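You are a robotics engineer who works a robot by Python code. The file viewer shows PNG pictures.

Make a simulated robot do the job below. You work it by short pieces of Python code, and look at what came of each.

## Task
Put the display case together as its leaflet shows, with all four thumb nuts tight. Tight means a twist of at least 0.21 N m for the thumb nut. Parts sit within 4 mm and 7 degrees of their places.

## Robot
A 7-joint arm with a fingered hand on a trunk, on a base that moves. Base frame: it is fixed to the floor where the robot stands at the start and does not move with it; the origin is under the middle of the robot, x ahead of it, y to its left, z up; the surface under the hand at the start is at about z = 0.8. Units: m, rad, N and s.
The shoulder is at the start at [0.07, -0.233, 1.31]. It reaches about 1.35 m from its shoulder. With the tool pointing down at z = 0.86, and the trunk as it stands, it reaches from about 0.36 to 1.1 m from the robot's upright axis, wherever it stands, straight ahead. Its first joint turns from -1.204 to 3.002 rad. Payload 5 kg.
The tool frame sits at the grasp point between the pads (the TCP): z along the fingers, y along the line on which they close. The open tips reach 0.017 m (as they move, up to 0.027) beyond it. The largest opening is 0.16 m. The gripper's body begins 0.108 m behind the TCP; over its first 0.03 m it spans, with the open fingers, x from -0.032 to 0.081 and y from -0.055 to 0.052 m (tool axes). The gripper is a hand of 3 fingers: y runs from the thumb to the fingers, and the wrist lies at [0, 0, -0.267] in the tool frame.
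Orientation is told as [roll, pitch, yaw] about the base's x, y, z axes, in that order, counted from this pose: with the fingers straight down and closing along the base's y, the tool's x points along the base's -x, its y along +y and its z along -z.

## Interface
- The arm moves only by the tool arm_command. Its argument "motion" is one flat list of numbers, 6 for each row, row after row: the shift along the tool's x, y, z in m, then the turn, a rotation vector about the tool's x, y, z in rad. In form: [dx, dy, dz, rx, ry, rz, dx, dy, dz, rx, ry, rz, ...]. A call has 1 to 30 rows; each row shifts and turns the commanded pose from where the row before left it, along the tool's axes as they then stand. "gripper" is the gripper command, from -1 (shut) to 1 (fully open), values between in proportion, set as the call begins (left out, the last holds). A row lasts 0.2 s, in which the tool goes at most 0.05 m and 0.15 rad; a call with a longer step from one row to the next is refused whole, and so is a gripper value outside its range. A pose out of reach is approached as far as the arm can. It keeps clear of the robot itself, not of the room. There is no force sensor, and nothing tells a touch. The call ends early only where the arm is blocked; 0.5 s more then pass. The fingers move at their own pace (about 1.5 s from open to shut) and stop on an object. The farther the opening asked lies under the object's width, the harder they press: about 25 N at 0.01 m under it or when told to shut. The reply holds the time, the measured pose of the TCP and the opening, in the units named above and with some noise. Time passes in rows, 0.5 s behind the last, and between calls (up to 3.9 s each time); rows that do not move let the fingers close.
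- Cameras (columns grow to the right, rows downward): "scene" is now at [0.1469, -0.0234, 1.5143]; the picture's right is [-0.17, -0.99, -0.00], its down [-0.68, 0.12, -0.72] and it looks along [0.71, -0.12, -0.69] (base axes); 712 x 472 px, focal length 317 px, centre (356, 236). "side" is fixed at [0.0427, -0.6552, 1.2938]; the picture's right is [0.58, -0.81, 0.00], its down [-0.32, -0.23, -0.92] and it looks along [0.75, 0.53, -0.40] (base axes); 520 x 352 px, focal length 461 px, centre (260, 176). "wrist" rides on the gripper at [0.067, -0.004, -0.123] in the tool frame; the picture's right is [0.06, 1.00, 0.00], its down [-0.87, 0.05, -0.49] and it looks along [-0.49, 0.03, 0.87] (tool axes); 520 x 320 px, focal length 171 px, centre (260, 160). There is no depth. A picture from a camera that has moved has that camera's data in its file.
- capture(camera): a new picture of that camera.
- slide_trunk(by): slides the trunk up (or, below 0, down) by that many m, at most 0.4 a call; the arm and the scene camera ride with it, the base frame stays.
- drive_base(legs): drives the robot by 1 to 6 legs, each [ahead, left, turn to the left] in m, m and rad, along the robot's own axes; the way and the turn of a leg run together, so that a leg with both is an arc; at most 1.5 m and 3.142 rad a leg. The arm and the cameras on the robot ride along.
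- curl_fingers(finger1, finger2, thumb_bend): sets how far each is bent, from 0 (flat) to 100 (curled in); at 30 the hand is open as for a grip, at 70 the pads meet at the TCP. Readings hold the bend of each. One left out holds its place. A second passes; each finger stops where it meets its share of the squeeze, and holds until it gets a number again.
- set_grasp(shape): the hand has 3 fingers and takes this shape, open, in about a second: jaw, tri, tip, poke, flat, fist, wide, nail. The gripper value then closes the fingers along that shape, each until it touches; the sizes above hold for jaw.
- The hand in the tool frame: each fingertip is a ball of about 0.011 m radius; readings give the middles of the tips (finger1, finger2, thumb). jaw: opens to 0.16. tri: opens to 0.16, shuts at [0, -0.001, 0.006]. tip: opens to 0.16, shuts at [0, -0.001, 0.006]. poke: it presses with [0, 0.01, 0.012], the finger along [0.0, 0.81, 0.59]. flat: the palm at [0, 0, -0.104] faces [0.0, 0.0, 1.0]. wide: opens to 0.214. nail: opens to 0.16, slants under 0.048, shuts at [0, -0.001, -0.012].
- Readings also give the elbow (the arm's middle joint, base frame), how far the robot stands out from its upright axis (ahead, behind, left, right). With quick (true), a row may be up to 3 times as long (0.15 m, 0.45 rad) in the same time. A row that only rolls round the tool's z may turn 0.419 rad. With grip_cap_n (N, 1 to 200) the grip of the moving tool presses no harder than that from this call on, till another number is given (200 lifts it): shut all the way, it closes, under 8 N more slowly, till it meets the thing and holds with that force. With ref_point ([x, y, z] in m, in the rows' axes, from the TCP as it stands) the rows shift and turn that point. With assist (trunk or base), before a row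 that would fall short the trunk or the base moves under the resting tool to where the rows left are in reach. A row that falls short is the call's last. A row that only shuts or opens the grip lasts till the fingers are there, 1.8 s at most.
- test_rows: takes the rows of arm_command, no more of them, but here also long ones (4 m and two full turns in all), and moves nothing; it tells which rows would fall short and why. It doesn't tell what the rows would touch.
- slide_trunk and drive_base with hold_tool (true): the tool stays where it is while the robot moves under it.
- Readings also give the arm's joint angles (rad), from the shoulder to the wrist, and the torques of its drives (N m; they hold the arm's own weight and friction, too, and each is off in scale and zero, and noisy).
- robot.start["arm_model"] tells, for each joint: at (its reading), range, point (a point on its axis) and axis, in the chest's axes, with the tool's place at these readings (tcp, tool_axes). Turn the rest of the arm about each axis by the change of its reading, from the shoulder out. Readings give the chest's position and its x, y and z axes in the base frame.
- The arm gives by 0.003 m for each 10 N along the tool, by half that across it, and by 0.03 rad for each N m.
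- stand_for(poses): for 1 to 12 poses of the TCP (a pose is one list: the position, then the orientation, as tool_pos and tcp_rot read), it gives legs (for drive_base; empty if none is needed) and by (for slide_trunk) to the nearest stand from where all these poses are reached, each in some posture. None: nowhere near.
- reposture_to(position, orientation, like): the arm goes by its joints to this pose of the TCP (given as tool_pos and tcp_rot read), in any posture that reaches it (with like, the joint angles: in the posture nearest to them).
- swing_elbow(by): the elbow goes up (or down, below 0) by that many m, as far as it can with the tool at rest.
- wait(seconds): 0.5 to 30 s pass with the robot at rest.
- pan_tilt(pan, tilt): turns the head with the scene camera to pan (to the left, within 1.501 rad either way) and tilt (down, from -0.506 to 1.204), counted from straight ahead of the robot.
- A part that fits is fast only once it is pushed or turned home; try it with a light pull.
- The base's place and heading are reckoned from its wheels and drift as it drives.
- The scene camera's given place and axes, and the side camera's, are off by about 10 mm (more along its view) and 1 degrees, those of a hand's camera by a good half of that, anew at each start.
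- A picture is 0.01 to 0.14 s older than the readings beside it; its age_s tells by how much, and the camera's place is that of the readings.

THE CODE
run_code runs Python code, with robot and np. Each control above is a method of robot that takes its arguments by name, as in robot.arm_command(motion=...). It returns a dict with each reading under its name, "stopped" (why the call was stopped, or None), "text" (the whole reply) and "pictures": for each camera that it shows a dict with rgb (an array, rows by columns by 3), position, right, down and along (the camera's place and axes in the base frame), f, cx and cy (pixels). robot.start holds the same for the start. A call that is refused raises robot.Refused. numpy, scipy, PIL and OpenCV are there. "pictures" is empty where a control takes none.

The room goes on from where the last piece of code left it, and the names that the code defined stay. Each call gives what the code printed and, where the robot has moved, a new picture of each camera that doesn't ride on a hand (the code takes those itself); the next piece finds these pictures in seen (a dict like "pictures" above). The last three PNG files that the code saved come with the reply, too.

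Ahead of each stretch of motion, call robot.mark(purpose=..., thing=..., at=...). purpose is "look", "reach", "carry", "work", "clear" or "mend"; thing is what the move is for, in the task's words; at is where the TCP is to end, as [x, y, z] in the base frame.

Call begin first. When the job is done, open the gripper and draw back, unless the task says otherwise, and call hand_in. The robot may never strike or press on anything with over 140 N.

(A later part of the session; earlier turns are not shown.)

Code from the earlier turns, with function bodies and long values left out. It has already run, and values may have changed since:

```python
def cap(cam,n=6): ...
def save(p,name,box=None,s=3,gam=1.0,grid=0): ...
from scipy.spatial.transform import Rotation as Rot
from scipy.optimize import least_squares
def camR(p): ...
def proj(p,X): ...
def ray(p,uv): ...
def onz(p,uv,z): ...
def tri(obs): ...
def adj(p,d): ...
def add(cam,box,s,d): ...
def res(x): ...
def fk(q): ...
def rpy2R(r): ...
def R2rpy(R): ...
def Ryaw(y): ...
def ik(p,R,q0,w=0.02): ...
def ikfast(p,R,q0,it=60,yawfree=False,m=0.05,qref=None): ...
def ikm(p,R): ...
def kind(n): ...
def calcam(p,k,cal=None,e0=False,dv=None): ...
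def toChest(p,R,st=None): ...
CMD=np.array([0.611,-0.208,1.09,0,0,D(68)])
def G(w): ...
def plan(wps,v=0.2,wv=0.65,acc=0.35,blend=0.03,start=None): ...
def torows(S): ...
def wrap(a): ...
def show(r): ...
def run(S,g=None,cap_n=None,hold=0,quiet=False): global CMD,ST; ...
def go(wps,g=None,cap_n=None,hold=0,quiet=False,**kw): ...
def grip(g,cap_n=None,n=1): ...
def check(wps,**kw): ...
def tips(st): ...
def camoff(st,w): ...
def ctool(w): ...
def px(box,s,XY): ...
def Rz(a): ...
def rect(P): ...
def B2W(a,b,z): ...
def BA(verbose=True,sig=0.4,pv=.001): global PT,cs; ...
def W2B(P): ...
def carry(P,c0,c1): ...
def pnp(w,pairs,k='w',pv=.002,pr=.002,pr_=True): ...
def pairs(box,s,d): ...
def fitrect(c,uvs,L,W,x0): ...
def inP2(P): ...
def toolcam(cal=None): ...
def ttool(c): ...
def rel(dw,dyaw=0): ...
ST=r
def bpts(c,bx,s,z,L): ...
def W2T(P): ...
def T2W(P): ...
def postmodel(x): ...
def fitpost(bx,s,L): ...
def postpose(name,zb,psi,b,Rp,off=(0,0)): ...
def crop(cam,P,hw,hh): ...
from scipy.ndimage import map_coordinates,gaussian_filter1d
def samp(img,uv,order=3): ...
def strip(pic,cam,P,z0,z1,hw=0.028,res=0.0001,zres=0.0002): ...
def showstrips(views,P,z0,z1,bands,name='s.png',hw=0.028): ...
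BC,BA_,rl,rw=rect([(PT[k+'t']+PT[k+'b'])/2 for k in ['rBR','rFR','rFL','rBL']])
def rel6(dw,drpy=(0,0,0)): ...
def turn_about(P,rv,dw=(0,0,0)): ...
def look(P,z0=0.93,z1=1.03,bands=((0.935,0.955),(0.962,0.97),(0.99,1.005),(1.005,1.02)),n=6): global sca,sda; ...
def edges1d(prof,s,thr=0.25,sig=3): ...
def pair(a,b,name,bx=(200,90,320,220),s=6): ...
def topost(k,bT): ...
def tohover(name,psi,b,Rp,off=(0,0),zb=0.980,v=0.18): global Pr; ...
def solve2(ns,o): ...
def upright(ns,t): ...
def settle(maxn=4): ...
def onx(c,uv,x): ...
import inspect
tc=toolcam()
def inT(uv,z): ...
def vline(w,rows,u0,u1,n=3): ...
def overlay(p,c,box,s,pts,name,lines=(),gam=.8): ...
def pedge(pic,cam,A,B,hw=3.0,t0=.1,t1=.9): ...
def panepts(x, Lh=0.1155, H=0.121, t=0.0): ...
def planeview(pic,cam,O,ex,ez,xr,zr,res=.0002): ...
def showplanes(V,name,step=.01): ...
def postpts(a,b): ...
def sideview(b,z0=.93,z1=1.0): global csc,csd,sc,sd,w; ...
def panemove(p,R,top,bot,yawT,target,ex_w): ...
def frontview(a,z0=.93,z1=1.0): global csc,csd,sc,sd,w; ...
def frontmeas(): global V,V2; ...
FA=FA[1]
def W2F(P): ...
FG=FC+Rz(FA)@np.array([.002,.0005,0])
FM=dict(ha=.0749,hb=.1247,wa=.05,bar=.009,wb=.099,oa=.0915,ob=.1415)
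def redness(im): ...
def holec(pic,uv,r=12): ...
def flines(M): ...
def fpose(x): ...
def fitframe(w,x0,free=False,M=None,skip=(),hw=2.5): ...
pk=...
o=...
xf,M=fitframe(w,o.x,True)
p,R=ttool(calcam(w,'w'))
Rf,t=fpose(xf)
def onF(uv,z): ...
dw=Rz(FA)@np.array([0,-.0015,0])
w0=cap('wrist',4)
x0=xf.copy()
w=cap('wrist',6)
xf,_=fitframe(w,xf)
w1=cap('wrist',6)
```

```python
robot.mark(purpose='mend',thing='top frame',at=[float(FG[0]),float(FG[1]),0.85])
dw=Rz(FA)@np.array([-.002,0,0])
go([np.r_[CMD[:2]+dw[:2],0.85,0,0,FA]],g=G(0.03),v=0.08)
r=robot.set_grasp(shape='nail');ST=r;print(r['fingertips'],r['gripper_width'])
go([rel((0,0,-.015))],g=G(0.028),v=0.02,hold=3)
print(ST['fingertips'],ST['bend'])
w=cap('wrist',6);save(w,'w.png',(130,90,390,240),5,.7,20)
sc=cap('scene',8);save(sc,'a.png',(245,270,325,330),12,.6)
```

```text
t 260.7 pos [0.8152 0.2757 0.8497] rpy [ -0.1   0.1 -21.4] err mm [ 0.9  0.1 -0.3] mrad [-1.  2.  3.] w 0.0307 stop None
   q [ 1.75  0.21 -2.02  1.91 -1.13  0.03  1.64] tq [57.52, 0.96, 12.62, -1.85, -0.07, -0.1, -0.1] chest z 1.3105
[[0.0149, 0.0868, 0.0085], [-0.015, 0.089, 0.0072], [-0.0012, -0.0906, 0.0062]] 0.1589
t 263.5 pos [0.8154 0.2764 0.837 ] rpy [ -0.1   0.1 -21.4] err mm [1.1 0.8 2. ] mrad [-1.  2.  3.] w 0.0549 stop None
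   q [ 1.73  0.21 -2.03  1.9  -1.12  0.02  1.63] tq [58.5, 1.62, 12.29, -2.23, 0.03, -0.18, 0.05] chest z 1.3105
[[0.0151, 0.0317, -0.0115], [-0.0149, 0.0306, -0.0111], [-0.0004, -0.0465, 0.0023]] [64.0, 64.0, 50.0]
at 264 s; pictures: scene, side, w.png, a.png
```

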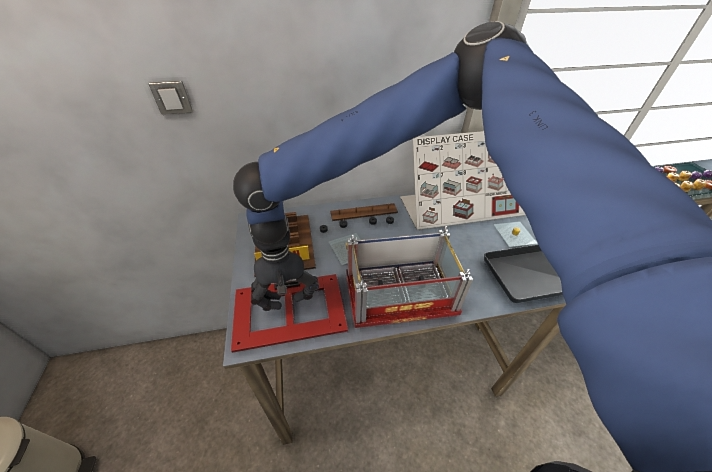

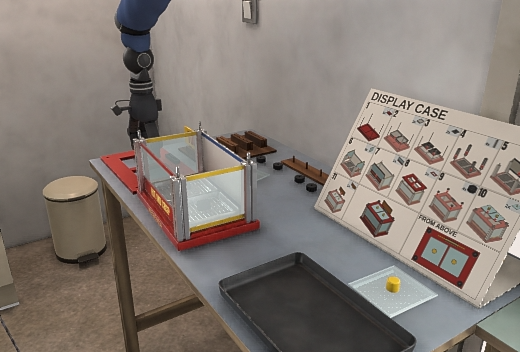

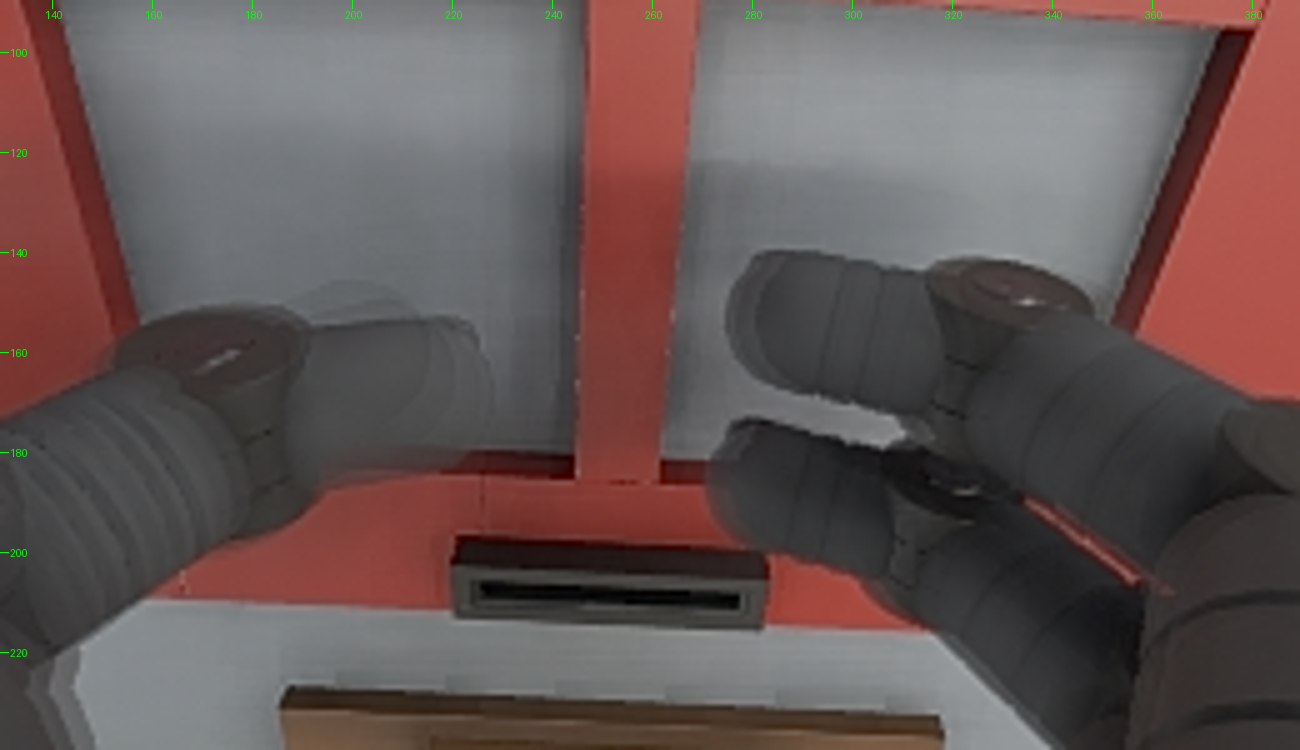

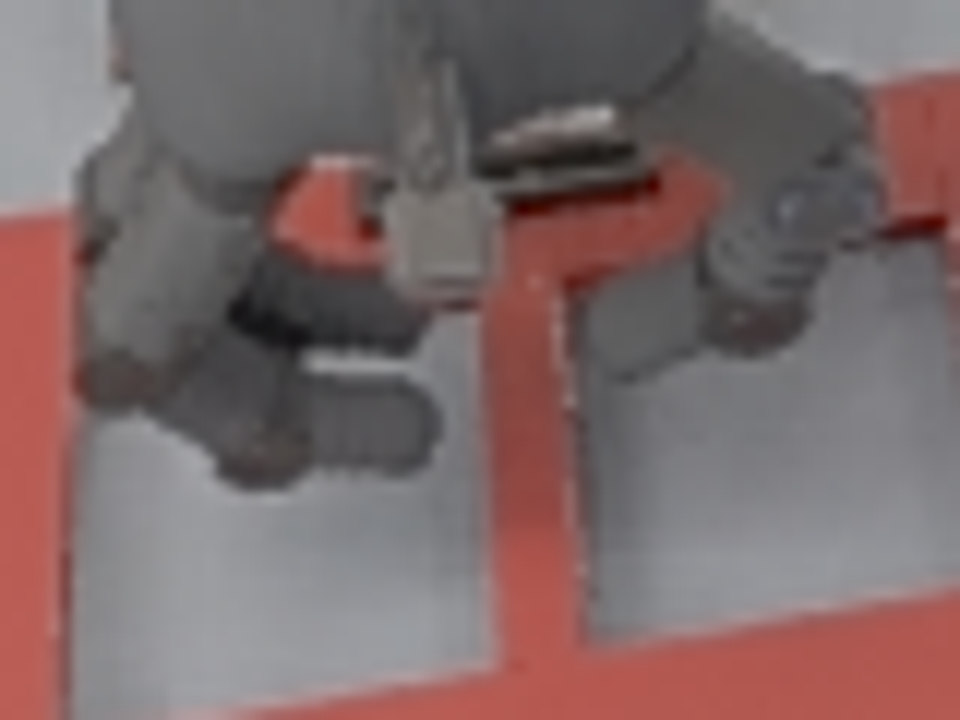

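```python
r=robot.capture(camera='wrist');print({k:v for k,v in r.items() if k not in('pictures','text')})
w=cap('wrist',6);save(w,'w.png',(130,90,390,240),5,.7,20)
sc=cap('scene',8);save(sc,'a.png',(245,270,325,330),12,.6)
sd=cap('side',8);save(sd,'b.png',(120,105,180,165),14,.6)
xf,_=fitframe(w,[.003,-.001,.027,0,0,0],hw=4)
```

```text
{'stopped': None, 'taken': ''}
frame in tool [0.0027 0.0001 0.0274] rot [-0.0018 -0.0026  0.0018] res [ 0.2  0.1  0.3  0.3 -0.1  0.4 -0.1 -0.1 -0.   0.1  0.   0.1  0.1 -0.  -0.1  0.2  0.1  0.1 -0.1  0.1 -0.2 -0.2 -0.1  0.1  0.2  0.1 -0.   0.  -0.2 -0.1]
at 264 s; pictures: w.png, a.png, b.png
```

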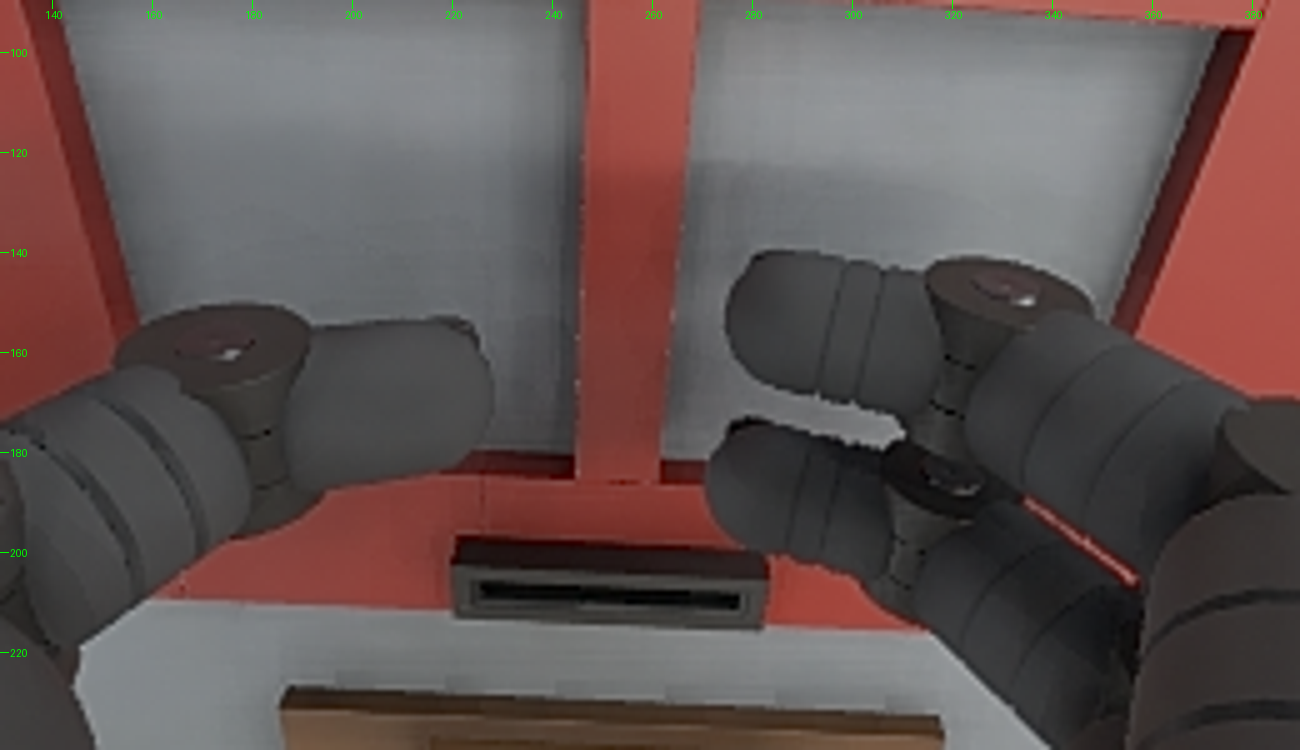

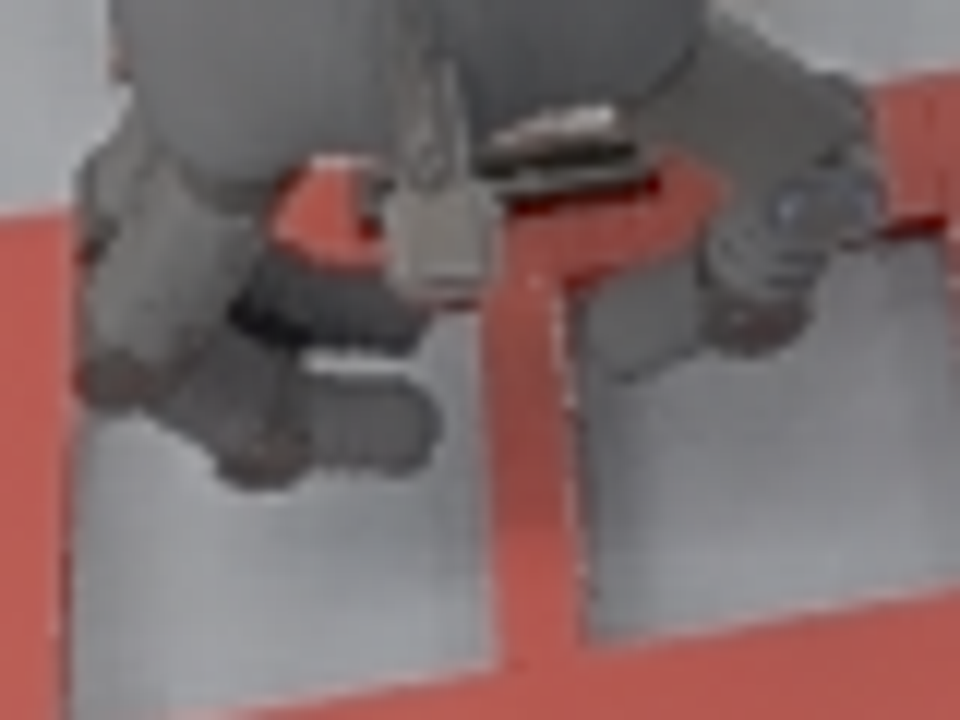

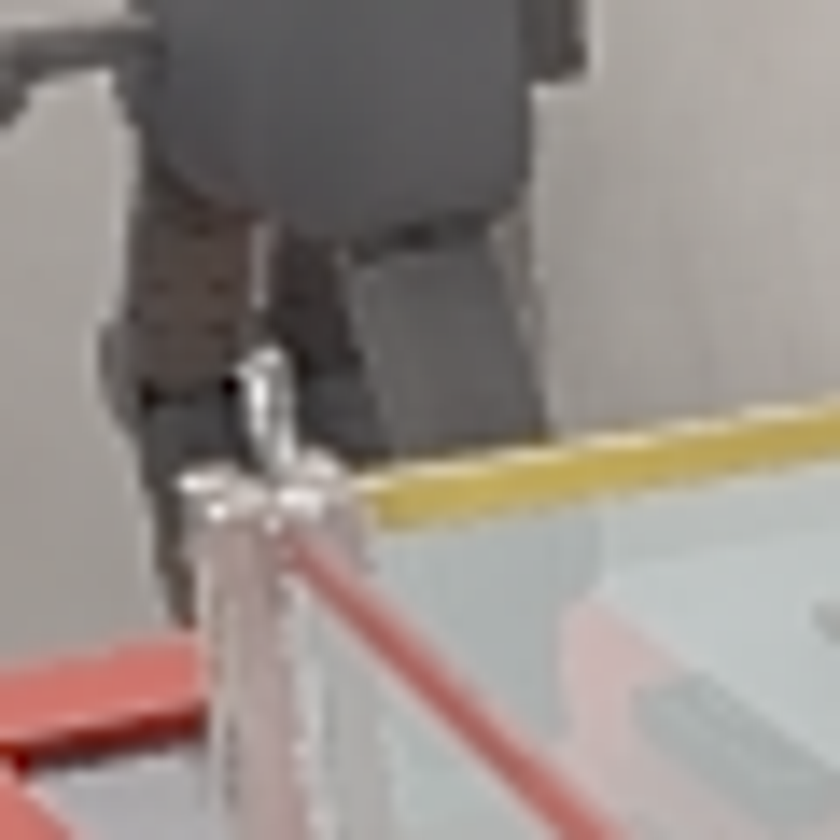

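```python
bx=(130,90,390,240)
for nm,v,z_ in(('thumb nail',(470,325),.001),('thumb ball',(493,395),-.0115),('f1 ball',(726,315),-.0115),('f2 ball',(705,485),-.0115),('f2 nail',(735,425),.001),('f1 nail',(755,258),.001)):
    print(nm,inT(px(bx,5,v),z_).round(4))
robot.mark(purpose='reach',thing='top frame',at=[float(CMD[0]),float(CMD[1]),0.801])
go([rel((0,0,0.8035-CMD[2]))],v=0.04)
print(ST['fingertips'])
w=cap('wrist',6);save(w,'w.png',(130,90,390,240),5,.7,20)
x0=xf.copy();x0[2]=-.004;xf,_=fitframe(w,x0,hw=4,skip=(9,10))
```

```text
thumb nail [ 0.004  -0.0251  0.001 ]
thumb ball [-0.0009 -0.0196 -0.0115]
f1 ball [ 0.0147  0.0138 -0.0115]
f2 ball [-0.0161  0.0137 -0.0115]
f2 nail [-0.0128  0.0193  0.001 ]
f1 nail [0.0183 0.0189 0.001 ]
t 265.5 pos [0.8166 0.276  0.8037] rpy [ -0.1   0.2 -21.4] err mm [2.3 0.4 0.2] mrad [-1.  4.  3.] w 0.0284 stop None
   q [ 1.69  0.2  -2.05  1.87 -1.11 -0.02  1.61] tq [58.46, 1.29, 12.6, -1.26, 0.09, -0.21, 0.05] chest z 1.3105
[[0.0147, 0.0259, -0.0121], [-0.0144, 0.0238, -0.012], [0.0, -0.0265, -0.0138]]
frame in tool [ 0.0026  0.0009 -0.0056] rot [-0.0027 -0.004   0.0017] res [ 0.4  0.1  0.3  0.3  0.3  0.1 -0.2 -0.  -0.1  0.1  0.1  0.   0.  -0.1  0.2  0.1  0.1  0.1 -0.1 -0.1  0.1 -0.   0.1 -0.1 -0.1]
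at 266 s; pictures: scene, side, w.png
```

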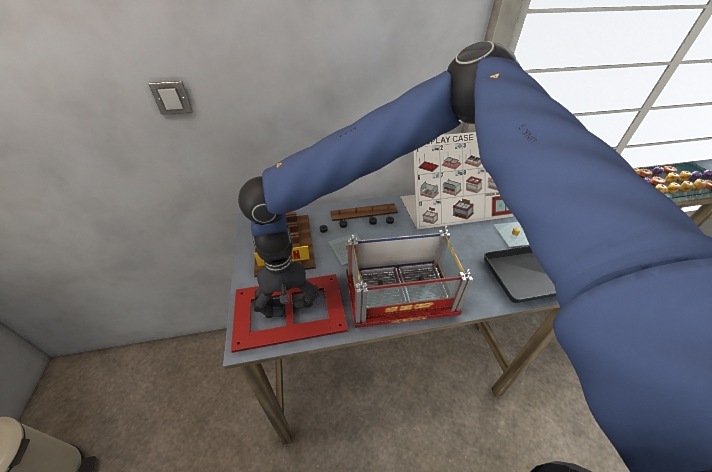

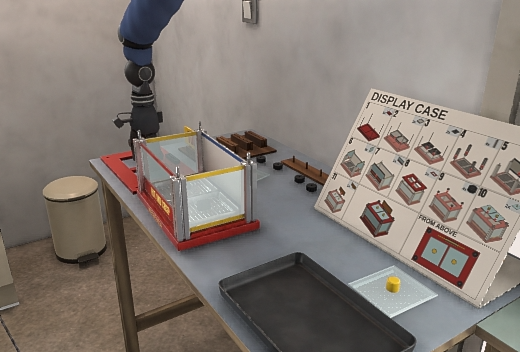

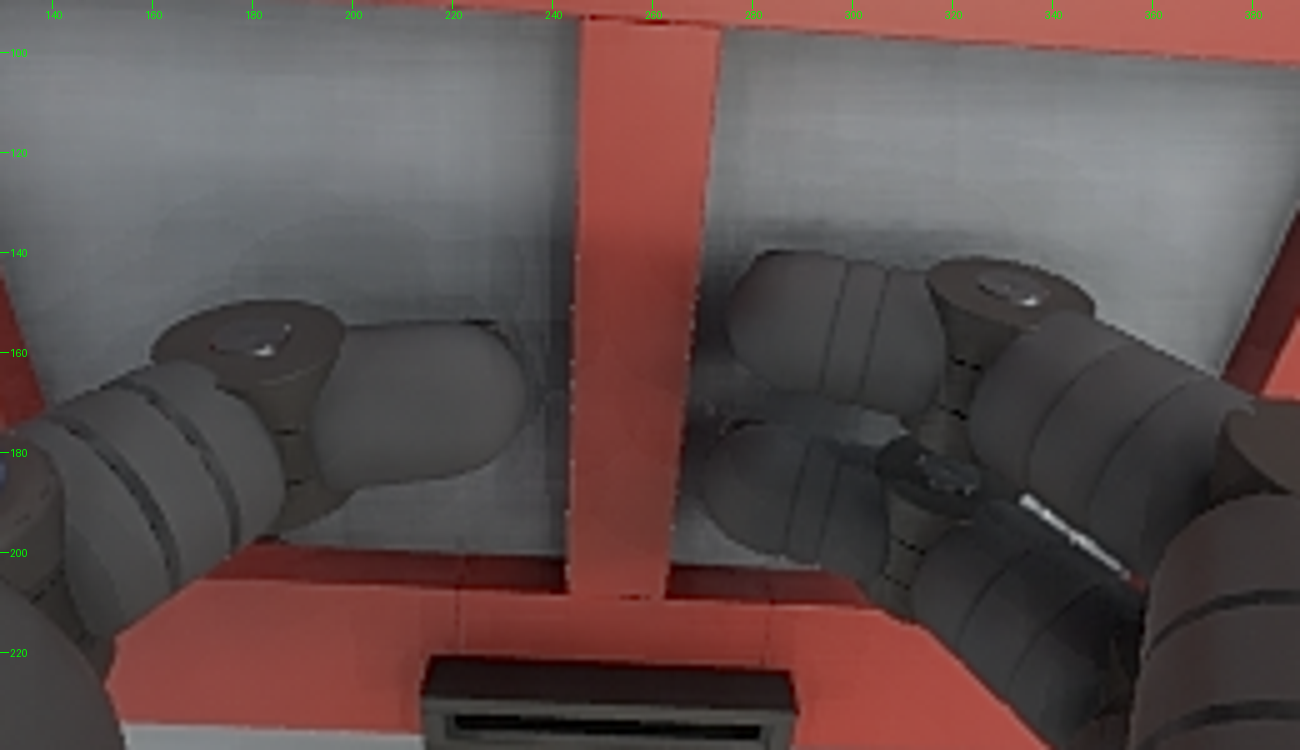

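```python
dw=Rz(FA)@np.array([0,.001,0]);dw[2]=-.006
go([rel6(dw,(0.02,0,0))],v=0.02)
print(ST['fingertips'])
w0=cap('wrist',4);x0=xf.copy();x0[2]=-.010;x0[3]+=.02;xf,_=fitframe(w0,x0,hw=4,skip=(9,10))
run(np.array([CMD]),g=-1,cap_n=5,hold=6);settle()
w=cap('wrist',6);xf,_=fitframe(w,xf,hw=4,skip=(9,10));pair(w0,w,'w.png',(170,110,340,230),4)
```

```text
t 266.6 pos [0.8163 0.2768 0.7993] rpy [  1.1   0.  -21.5] err mm [1.6 0.3 1.8] mrad [0. 0. 2.] w 0.0284 stop None
   q [ 1.68  0.22 -2.05  1.87 -1.09 -0.04  1.6 ] tq [57.41, 0.18, 11.9, -0.75, 0.23, -0.07, 0.0] chest z 1.3106
[[0.0147, 0.0259, -0.0121], [-0.0144, 0.0238, -0.012], [0.0005, -0.0262, -0.0139]]
Traceback (most recent call last):
  File "code136", line 5, in <module>
    w0=cap('wrist',4);x0=xf.copy();x0[2]=-.010;x0[3]+=.02;xf,_=fitframe(w0,x0,hw=4,skip=(9,10))
                                                               ~~~~~~~~^^^^^^^^^^^^^^^^^^^^^^^^
  File "code130", line 30, in fitframe
    H=[holec(w,proj(tc,F(-M['ha'],sg*M['hb'])))[0] for sg in(-1,1)]
       ~~~~~^^^^^^^^^^^^^^^^^^^^^^^^^^^^^^^^^^^
  File "code130", line 5, in holec
    u0,v0=int(uv[0]),int(uv[1]);a=pic['rgb'][v0-r:v0+r+1,u0-r:u0+r+1,0];hi=np.median(np.r_[a[0],a[-1],a[:,0],a[:,-1]]);lo=np.percentile(a,4)
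                                                                                                      ~^^^^^
IndexError: index 0 is out of bounds for axis 1 with size 0
at 267 s; pictures: scene, side
```

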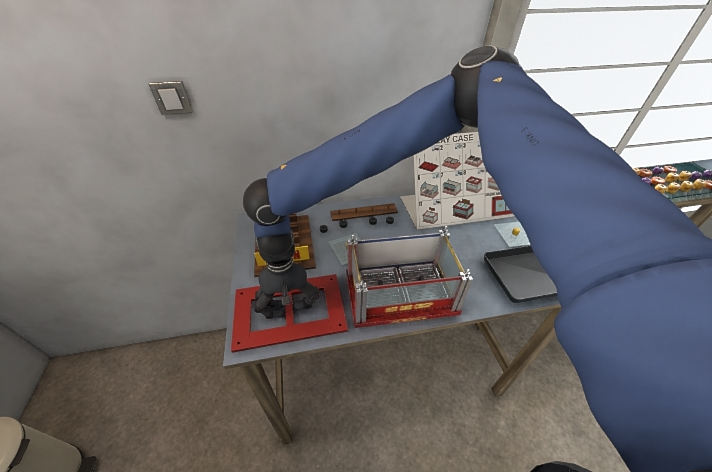

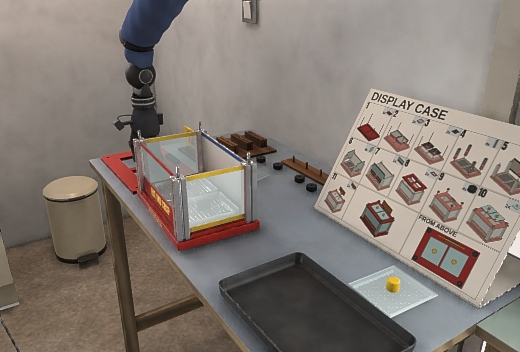

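```python
src=inspect.getsource(fitframe).replace("H=[holec(w,proj(tc,F(-M['ha'],sg*M['hb'])))[0] for sg in(-1,1)]","SG=[sg for sg in(-1,1) if 14<proj(tc,F(-M['ha'],sg*M['hb']))[0]<506 and proj(tc,F(-M['ha'],sg*M['hb']))[1]>13];H=[holec(w,proj(tc,F(-M['ha'],sg*M['hb'])))[0] for sg in SG]").replace("zip((-1,1),H)","zip(SG,H)").replace("if uv[...,1].min()<0: continue","if uv[...,1].min()<0 or uv[...,0].min()<0 or uv[...,0].max()>520: continue")
exec(src)
xf,_=fitframe(w0,x0,hw=4,skip=(9,10));save(w0,'w.png',None,2.5,.7,20)
```

```text
frame in tool [ 0.0029  0.0003 -0.0108] rot [ 0.0192 -0.0004  0.0018] res [ 0.4  0.   0.2  0.4 -0.1  0.4 -0.2 -0.1 -0.2  0.1  0.   0.   0.1  0.  -0.1 -0.2  0.1  0.3 -0.  -0.1]
at 267 s; pictures: w.png
```

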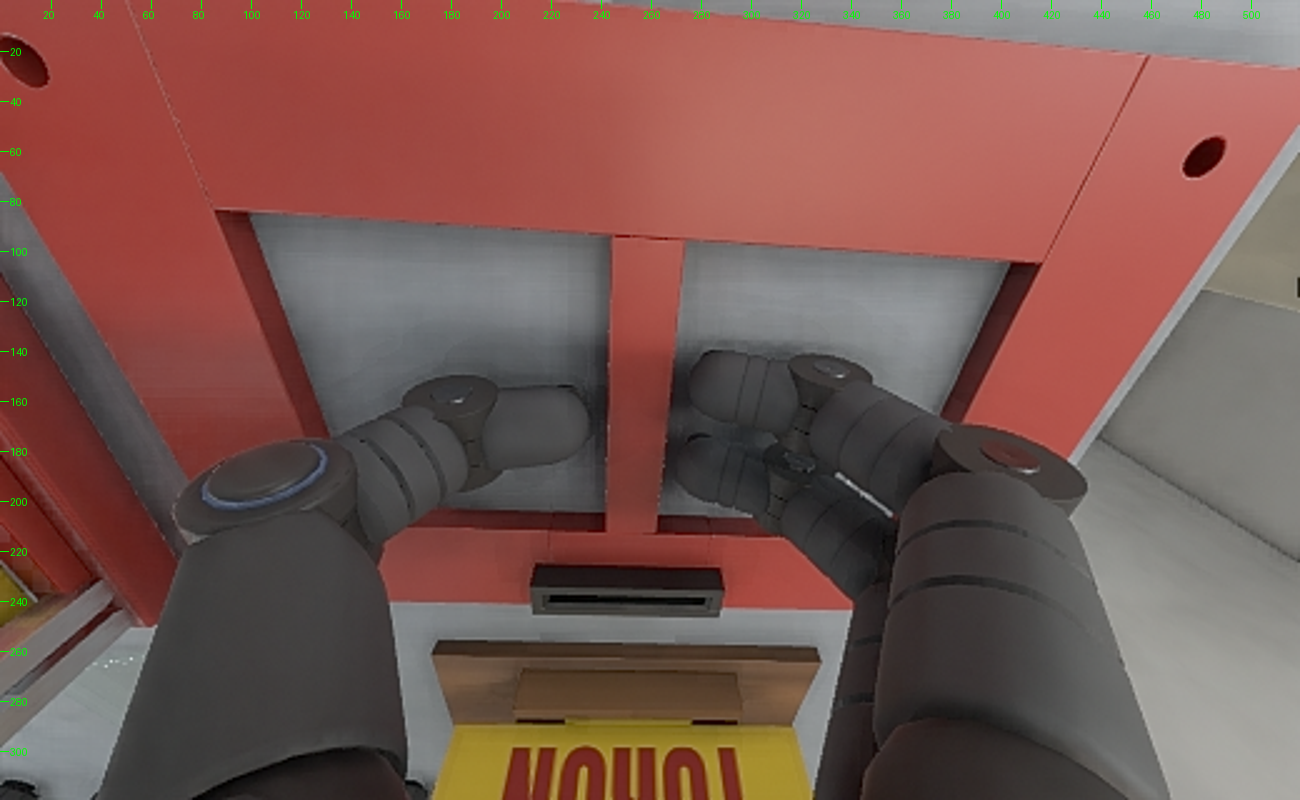

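```python
go([rel6((0,0,-.0015),(0.01,0,0))],v=0.02)
run(np.array([CMD]),g=-1,cap_n=5,hold=6);settle()
w=cap('wrist',6);x0=xf.copy();x0[3]+=.01;xf,_=fitframe(w,x0,hw=4,skip=(9,10));pair(w0,w,'w.png',(170,110,340,230),4)
```

```text
t 267.3 pos [0.8162 0.2769 0.7992] rpy [  1.4  -0.2 -21.4] err mm [1.5 0.4 3.2] mrad [-6. -4.  3.] w 0.0281 stop None
   q [ 1.69  0.22 -2.06  1.88 -1.08 -0.03  1.6 ] tq [53.33, -0.73, 11.09, -0.43, 0.65, 0.26, -0.03] chest z 1.3102
t 268.6 pos [0.8169 0.2769 0.7983] rpy [  1.5   0.  -21.5] err mm [2.2 0.4 2.3] mrad [-4.  0.  1.] w 0.0165 stop None
   q [ 1.69  0.22 -2.06  1.88 -1.08 -0.04  1.6 ] tq [55.02, 1.29, 11.74, -1.44, 0.22, -0.26, -0.08] chest z 1.3103
269.1 0.0165 [[0.0148, 0.017, -0.0114], [-0.0157, 0.0166, -0.0123], [-0.0003, -0.021, -0.014]]
frame in tool [ 0.0025 -0.0017 -0.0114] rot [ 0.0253 -0.0004  0.0005] res [ 0.3  0.   0.2  0.4  0.3  0.3 -0.2 -0.2 -0.1  0.1  0.1 -0.   0.2 -0.1  0.   0.1  0.1 -0.1 -0.1]
at 269 s; pictures: scene, side, w.png
```

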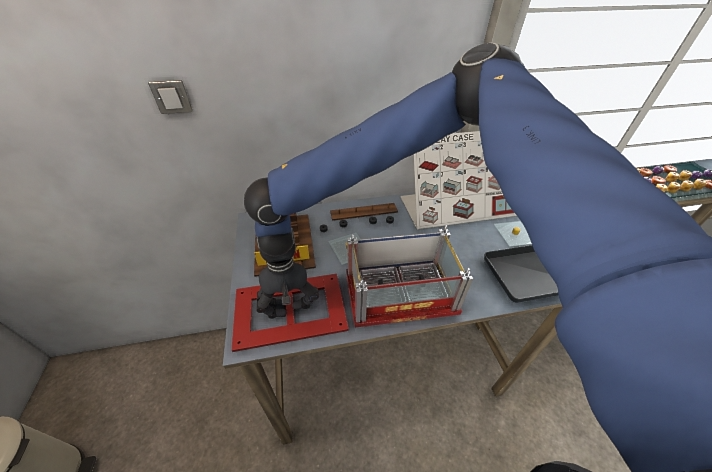

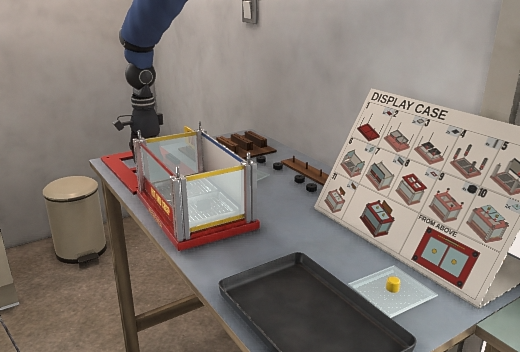

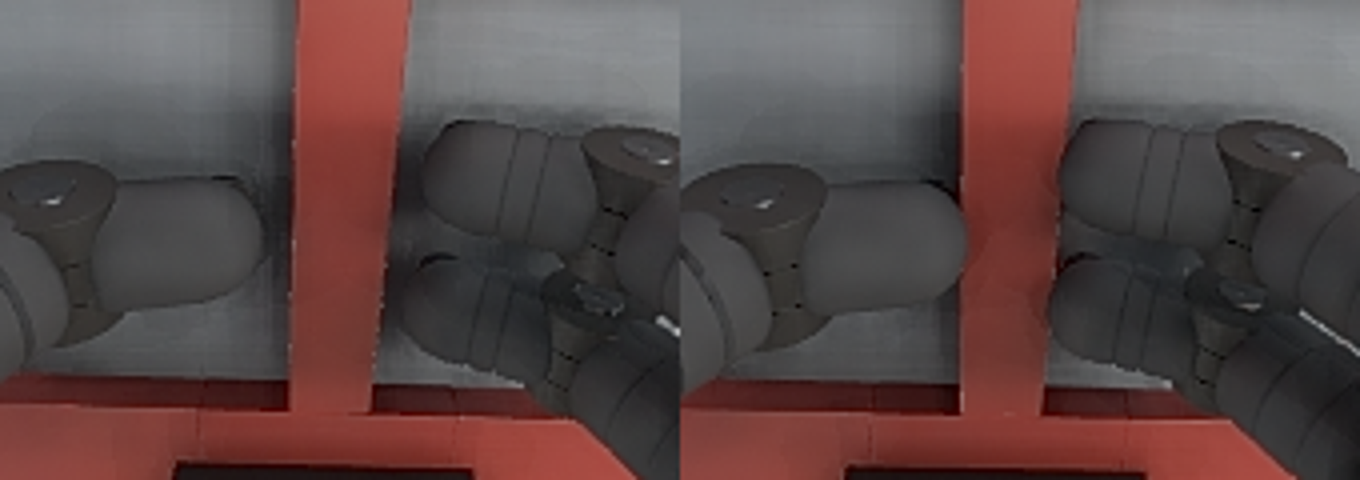

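```python
run(np.array([CMD]),g=-1,cap_n=22,hold=3);settle()
robot.mark(purpose='carry',thing='top frame',at=[float(BC[0]),float(BC[1]),0.95])
go([rel((0,0,0.014))],v=0.035)
print(ST['fingertips'])
w1=cap('wrist',6);xf1,_=fitframe(w1,xf,hw=5,skip=(9,10))
save(w1,'w.png',None,2.5,.8,20)
```

```text
t 270.0 pos [0.8167 0.2766 0.7982] rpy [  1.5  -0.1 -21.5] err mm [2.  0.1 2.2] mrad [-4. -1.  1.] w 0.0129 stop None
   q [ 1.68  0.22 -2.06  1.88 -1.08 -0.04  1.6 ] tq [55.76, 0.09, 11.41, -0.91, 0.12, -0.13, 0.03] chest z 1.3103
270.5 0.0132 [[0.015, 0.0159, -0.0116], [-0.015, 0.0162, -0.0115], [0.0006, -0.0191, -0.0141]]
t 272.1 pos [0.8167 0.2774 0.8086] rpy [  1.6   0.1 -21.5] err mm [ 2.   0.9 -1.4] mrad [-2.  1.  1.] w 0.0115 stop None
   q [ 1.7   0.22 -2.04  1.89 -1.09 -0.02  1.61] tq [59.24, 1.34, 13.87, -0.21, 0.19, -0.26, -0.11] chest z 1.3091
[[0.015, 0.0159, -0.0116], [-0.015, 0.0162, -0.0115], [0.0006, -0.0191, -0.0141]]
frame in tool [ 0.0025 -0.0018 -0.0106] rot [-0.048  -0.001   0.0028] res [ 0.5  0.2  0.1  0.3 -0.2  0.3 -0.  -0.1 -0.3 -0.1  0.1  0.1  0.2  0.1 -0.3 -0.3  2.5  1.8  0.   0.  -0.  -0. ]
at 272 s; pictures: scene, side, w.png
```

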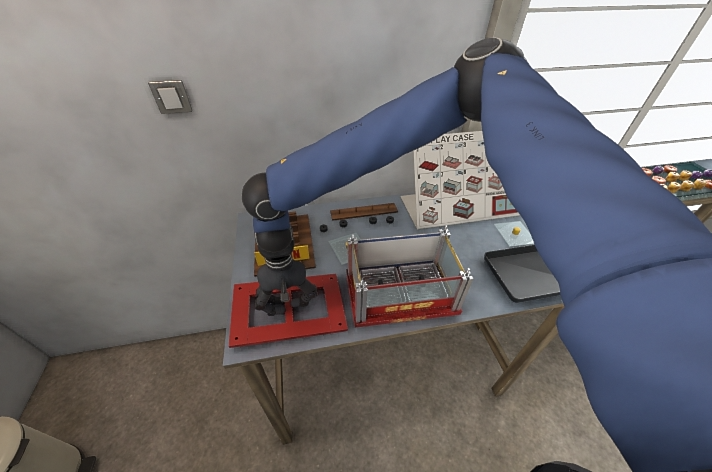

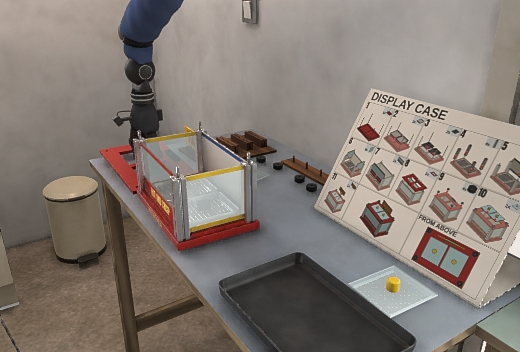

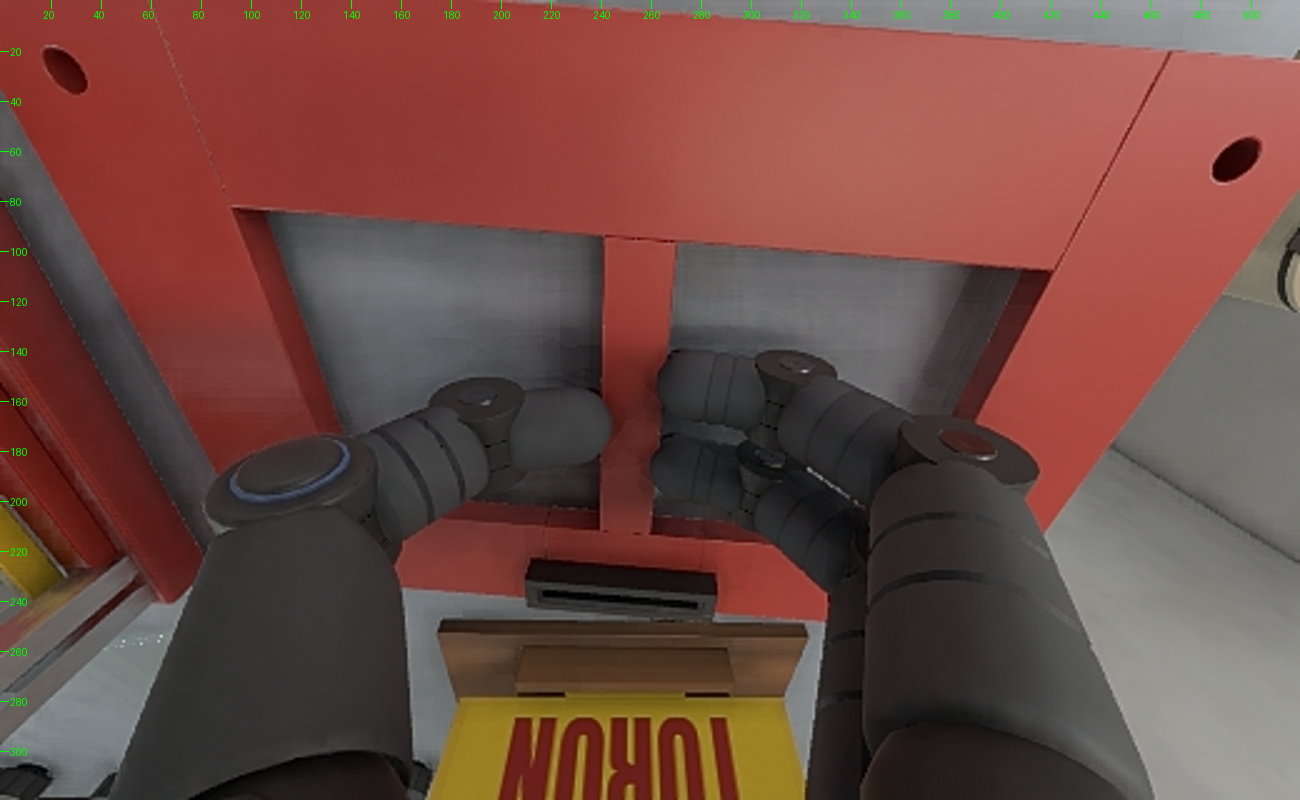

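```python
w2=cap('wrist',6);xf2,_=fitframe(w2,xf1,hw=3,skip=(9,10,11,12))
A=dict(w);A['rgb']=np.concatenate([q['rgb'][130:205,150:350] for q in(w0,w,w2)],0);save(A,'w.png',None,6,.55)
for nm,uv,x_ in(('f1 hub',(331,147),.027),('th hub',(181,157.5),.0135)):
    print(nm,onx(tc,uv,x_))
```

```text
frame in tool [ 0.0025 -0.0017 -0.0105] rot [-0.0476  0.0005  0.0026] res [ 0.5  0.2  0.1  0.3 -0.1  0.4  0.  -0.1 -0.3 -0.   0.1  0.1  0.3 -0.1 -0.   0.1 -0.  -0. ]
f1 hub [ 0.027   0.0465 -0.0231]
th hub [ 0.0135 -0.0481 -0.0227]
at 272 s; pictures: w.png
```

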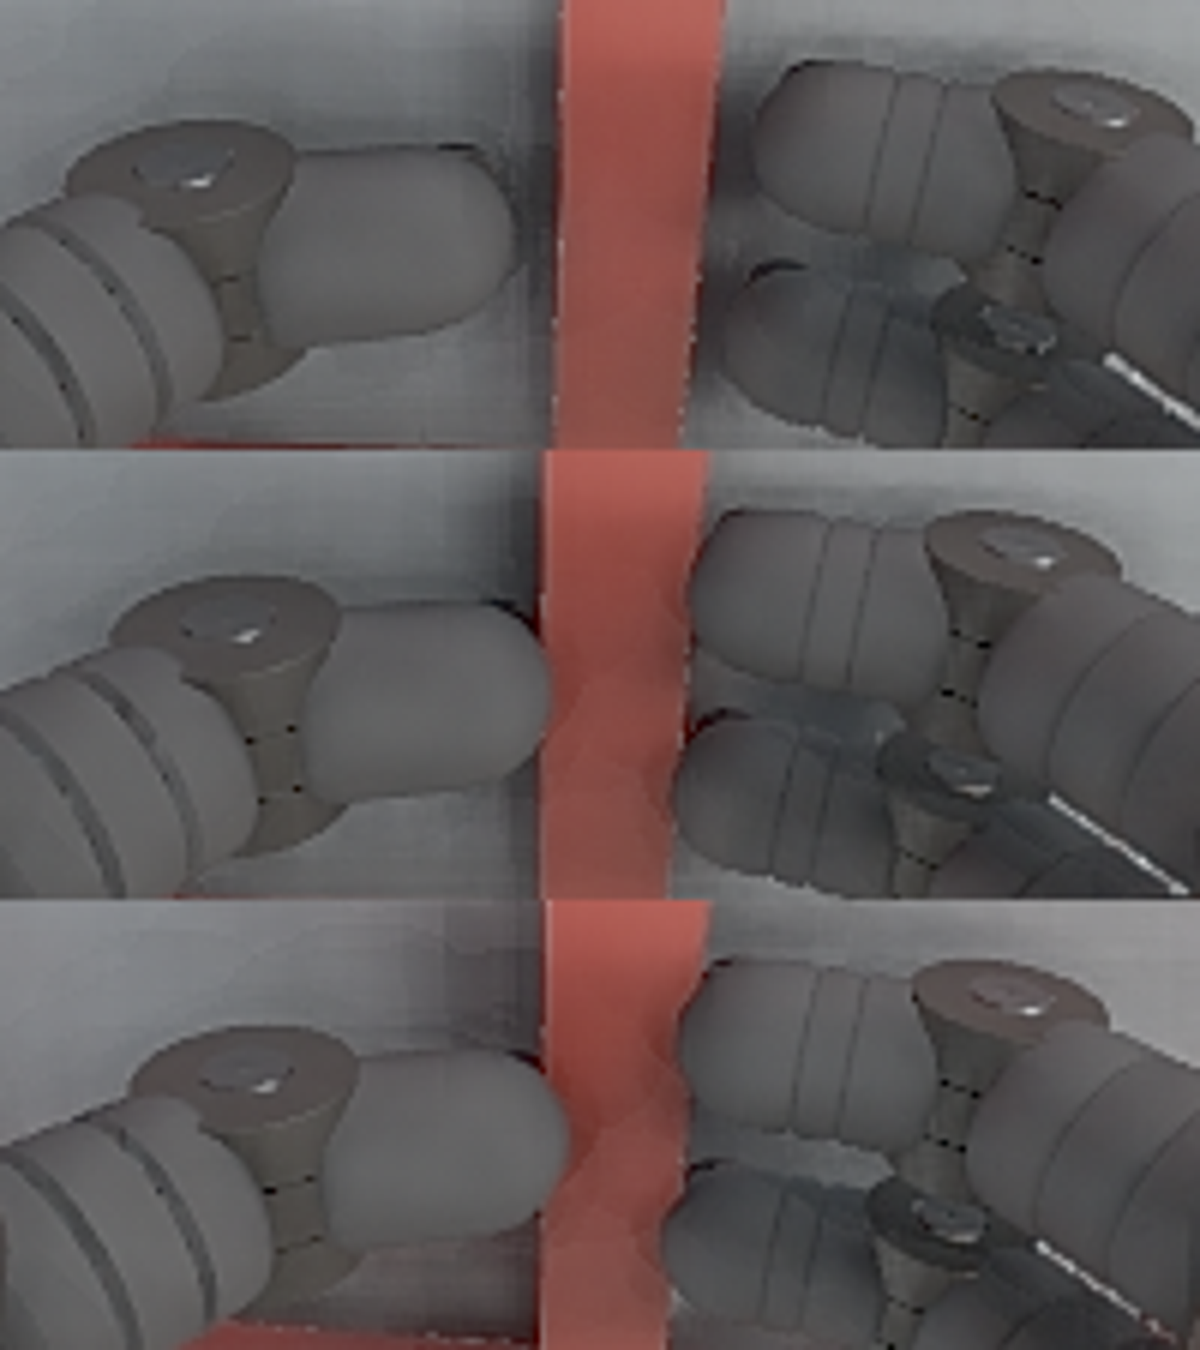

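```python
Rc=rpy2R(CMD[3:]);Pb=CMD[:3]+Rc@np.array([0,-.002,-.006])
T=turn_about(Pb,Rz(FA)@np.array([-0.04,0,0]));print(T-CMD)
go([T],v=0.02)
w3=cap('wrist',6);xf3,_=fitframe(w3,xf2,hw=5,skip=(9,10,11,12));print(ST['fingertips'])
def fworld(w,x):
    p,R=ttool(calcam(w,'w'));Rf,t=fpose(x);Rw=R@Rf;c=p+R@t
    print('frame centre',c.round(4),'base',W2B(c).round(4),'yaw',np.degrees(np.arctan2(Rw[1,0],Rw[0,0])).round(2),'slope back-up',Rw[2,0].round(4),'left-up',Rw[2,1].round(4));return c,Rw
fworld(w2,xf2);fworld(w3,xf3)
save(w3,'w.png',None,2.5,.8,20)
```

```text
[-0.0001 -0.0002 -0.0001 -0.04    0.     -0.    ]
t 273.4 pos [0.8176 0.2768 0.8099] rpy [ -0.5   0.  -21.4] err mm [ 3.   0.5 -0. ] mrad [2. 0. 4.] w 0.0116 stop None
   q [ 1.7   0.2  -2.05  1.88 -1.11 -0.01  1.62] tq [59.7, 1.22, 13.12, -1.61, -0.05, -0.22, 0.07] chest z 1.3091
frame in tool [ 0.0025 -0.0017 -0.0099] rot [-0.0784 -0.0002  0.0013] res [ 0.6  0.3  0.1  0.3 -0.1  0.5 -0.1 -0.  -0.2 -0.1  0.1  0.2  0.2 -0.2 -0.   0.1  0.  -0. ]
[[0.015, 0.0159, -0.0116], [-0.015, 0.0162, -0.0115], [-0.0002, -0.0183, -0.0138]]
frame centre [0.8149 0.2767 0.8191] base [-0.0137  0.3076  0.8191] yaw -21.59 slope back-up -0.0004 left-up 0.0744
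frame centre [0.815  0.2757 0.8199] base [-0.0132  0.3067  0.8199] yaw -21.56 slope back-up -0.0001 left-up 0.0714
at 273 s; pictures: scene, side, w.png
```

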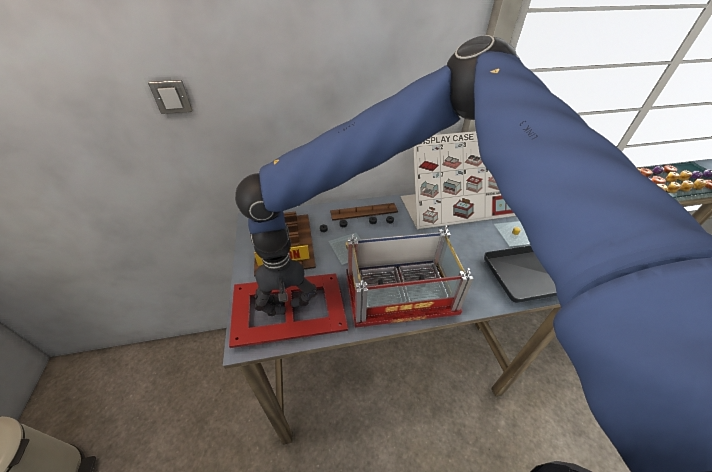

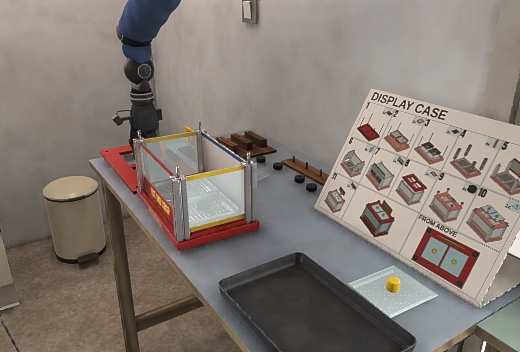

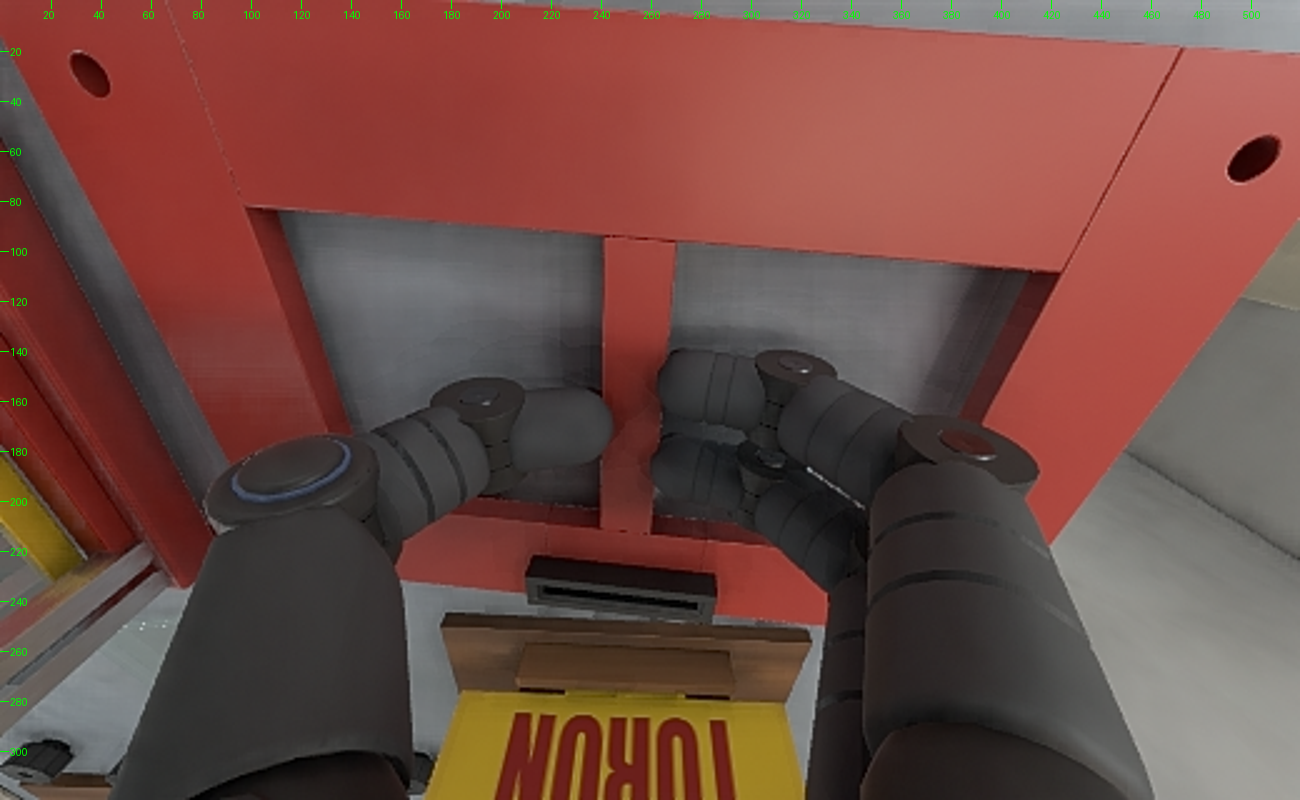

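```python
robot.mark(purpose='mend',thing='top frame',at=[float(CMD[0]),float(CMD[1]),0.797])
T=CMD.copy();T[2]=0.7962;T[3]=0.026
go([T],v=0.025,g=-1,cap_n=5,hold=2)
print(ST['fingertips'])
w4=cap('wrist',4);x0=xf.copy();xf4,_=fitframe(w4,x0,hw=5,skip=(9,10,11,12));fworld(w4,xf4)
save(w4,'w.png',(150,110,350,230),6,.55)
```

```text
t 274.6 pos [0.8163 0.2777 0.8021] rpy [  1.8   0.  -21.5] err mm [1.7 1.4 5.9] mrad [5. 0. 2.] w 0.0127 stop None
   q [ 1.68  0.22 -2.04  1.88 -1.08 -0.03  1.6 ] tq [50.48, 1.7, 7.81, -3.08, -0.26, -1.2, -0.14] chest z 1.3089
[[0.0152, 0.0145, -0.0118], [-0.0153, 0.0154, -0.0116], [0.0002, -0.0189, -0.015]]
frame in tool [ 0.0025 -0.0017 -0.0064] rot [ 0.0297 -0.0038  0.001 ] res [ 0.2 -0.   0.3  0.4  0.3  0.1 -0.2 -0.1 -0.2 -0.1  0.2  0.2  0.   0.2  0.2 -5.  -0.1 -0.1]
frame centre [0.8156 0.2762 0.8093] base [-0.0129  0.3074  0.8093] yaw -21.55 slope back-up 0.0029 left-up -0.0009
at 275 s; pictures: scene, side, w.png
```

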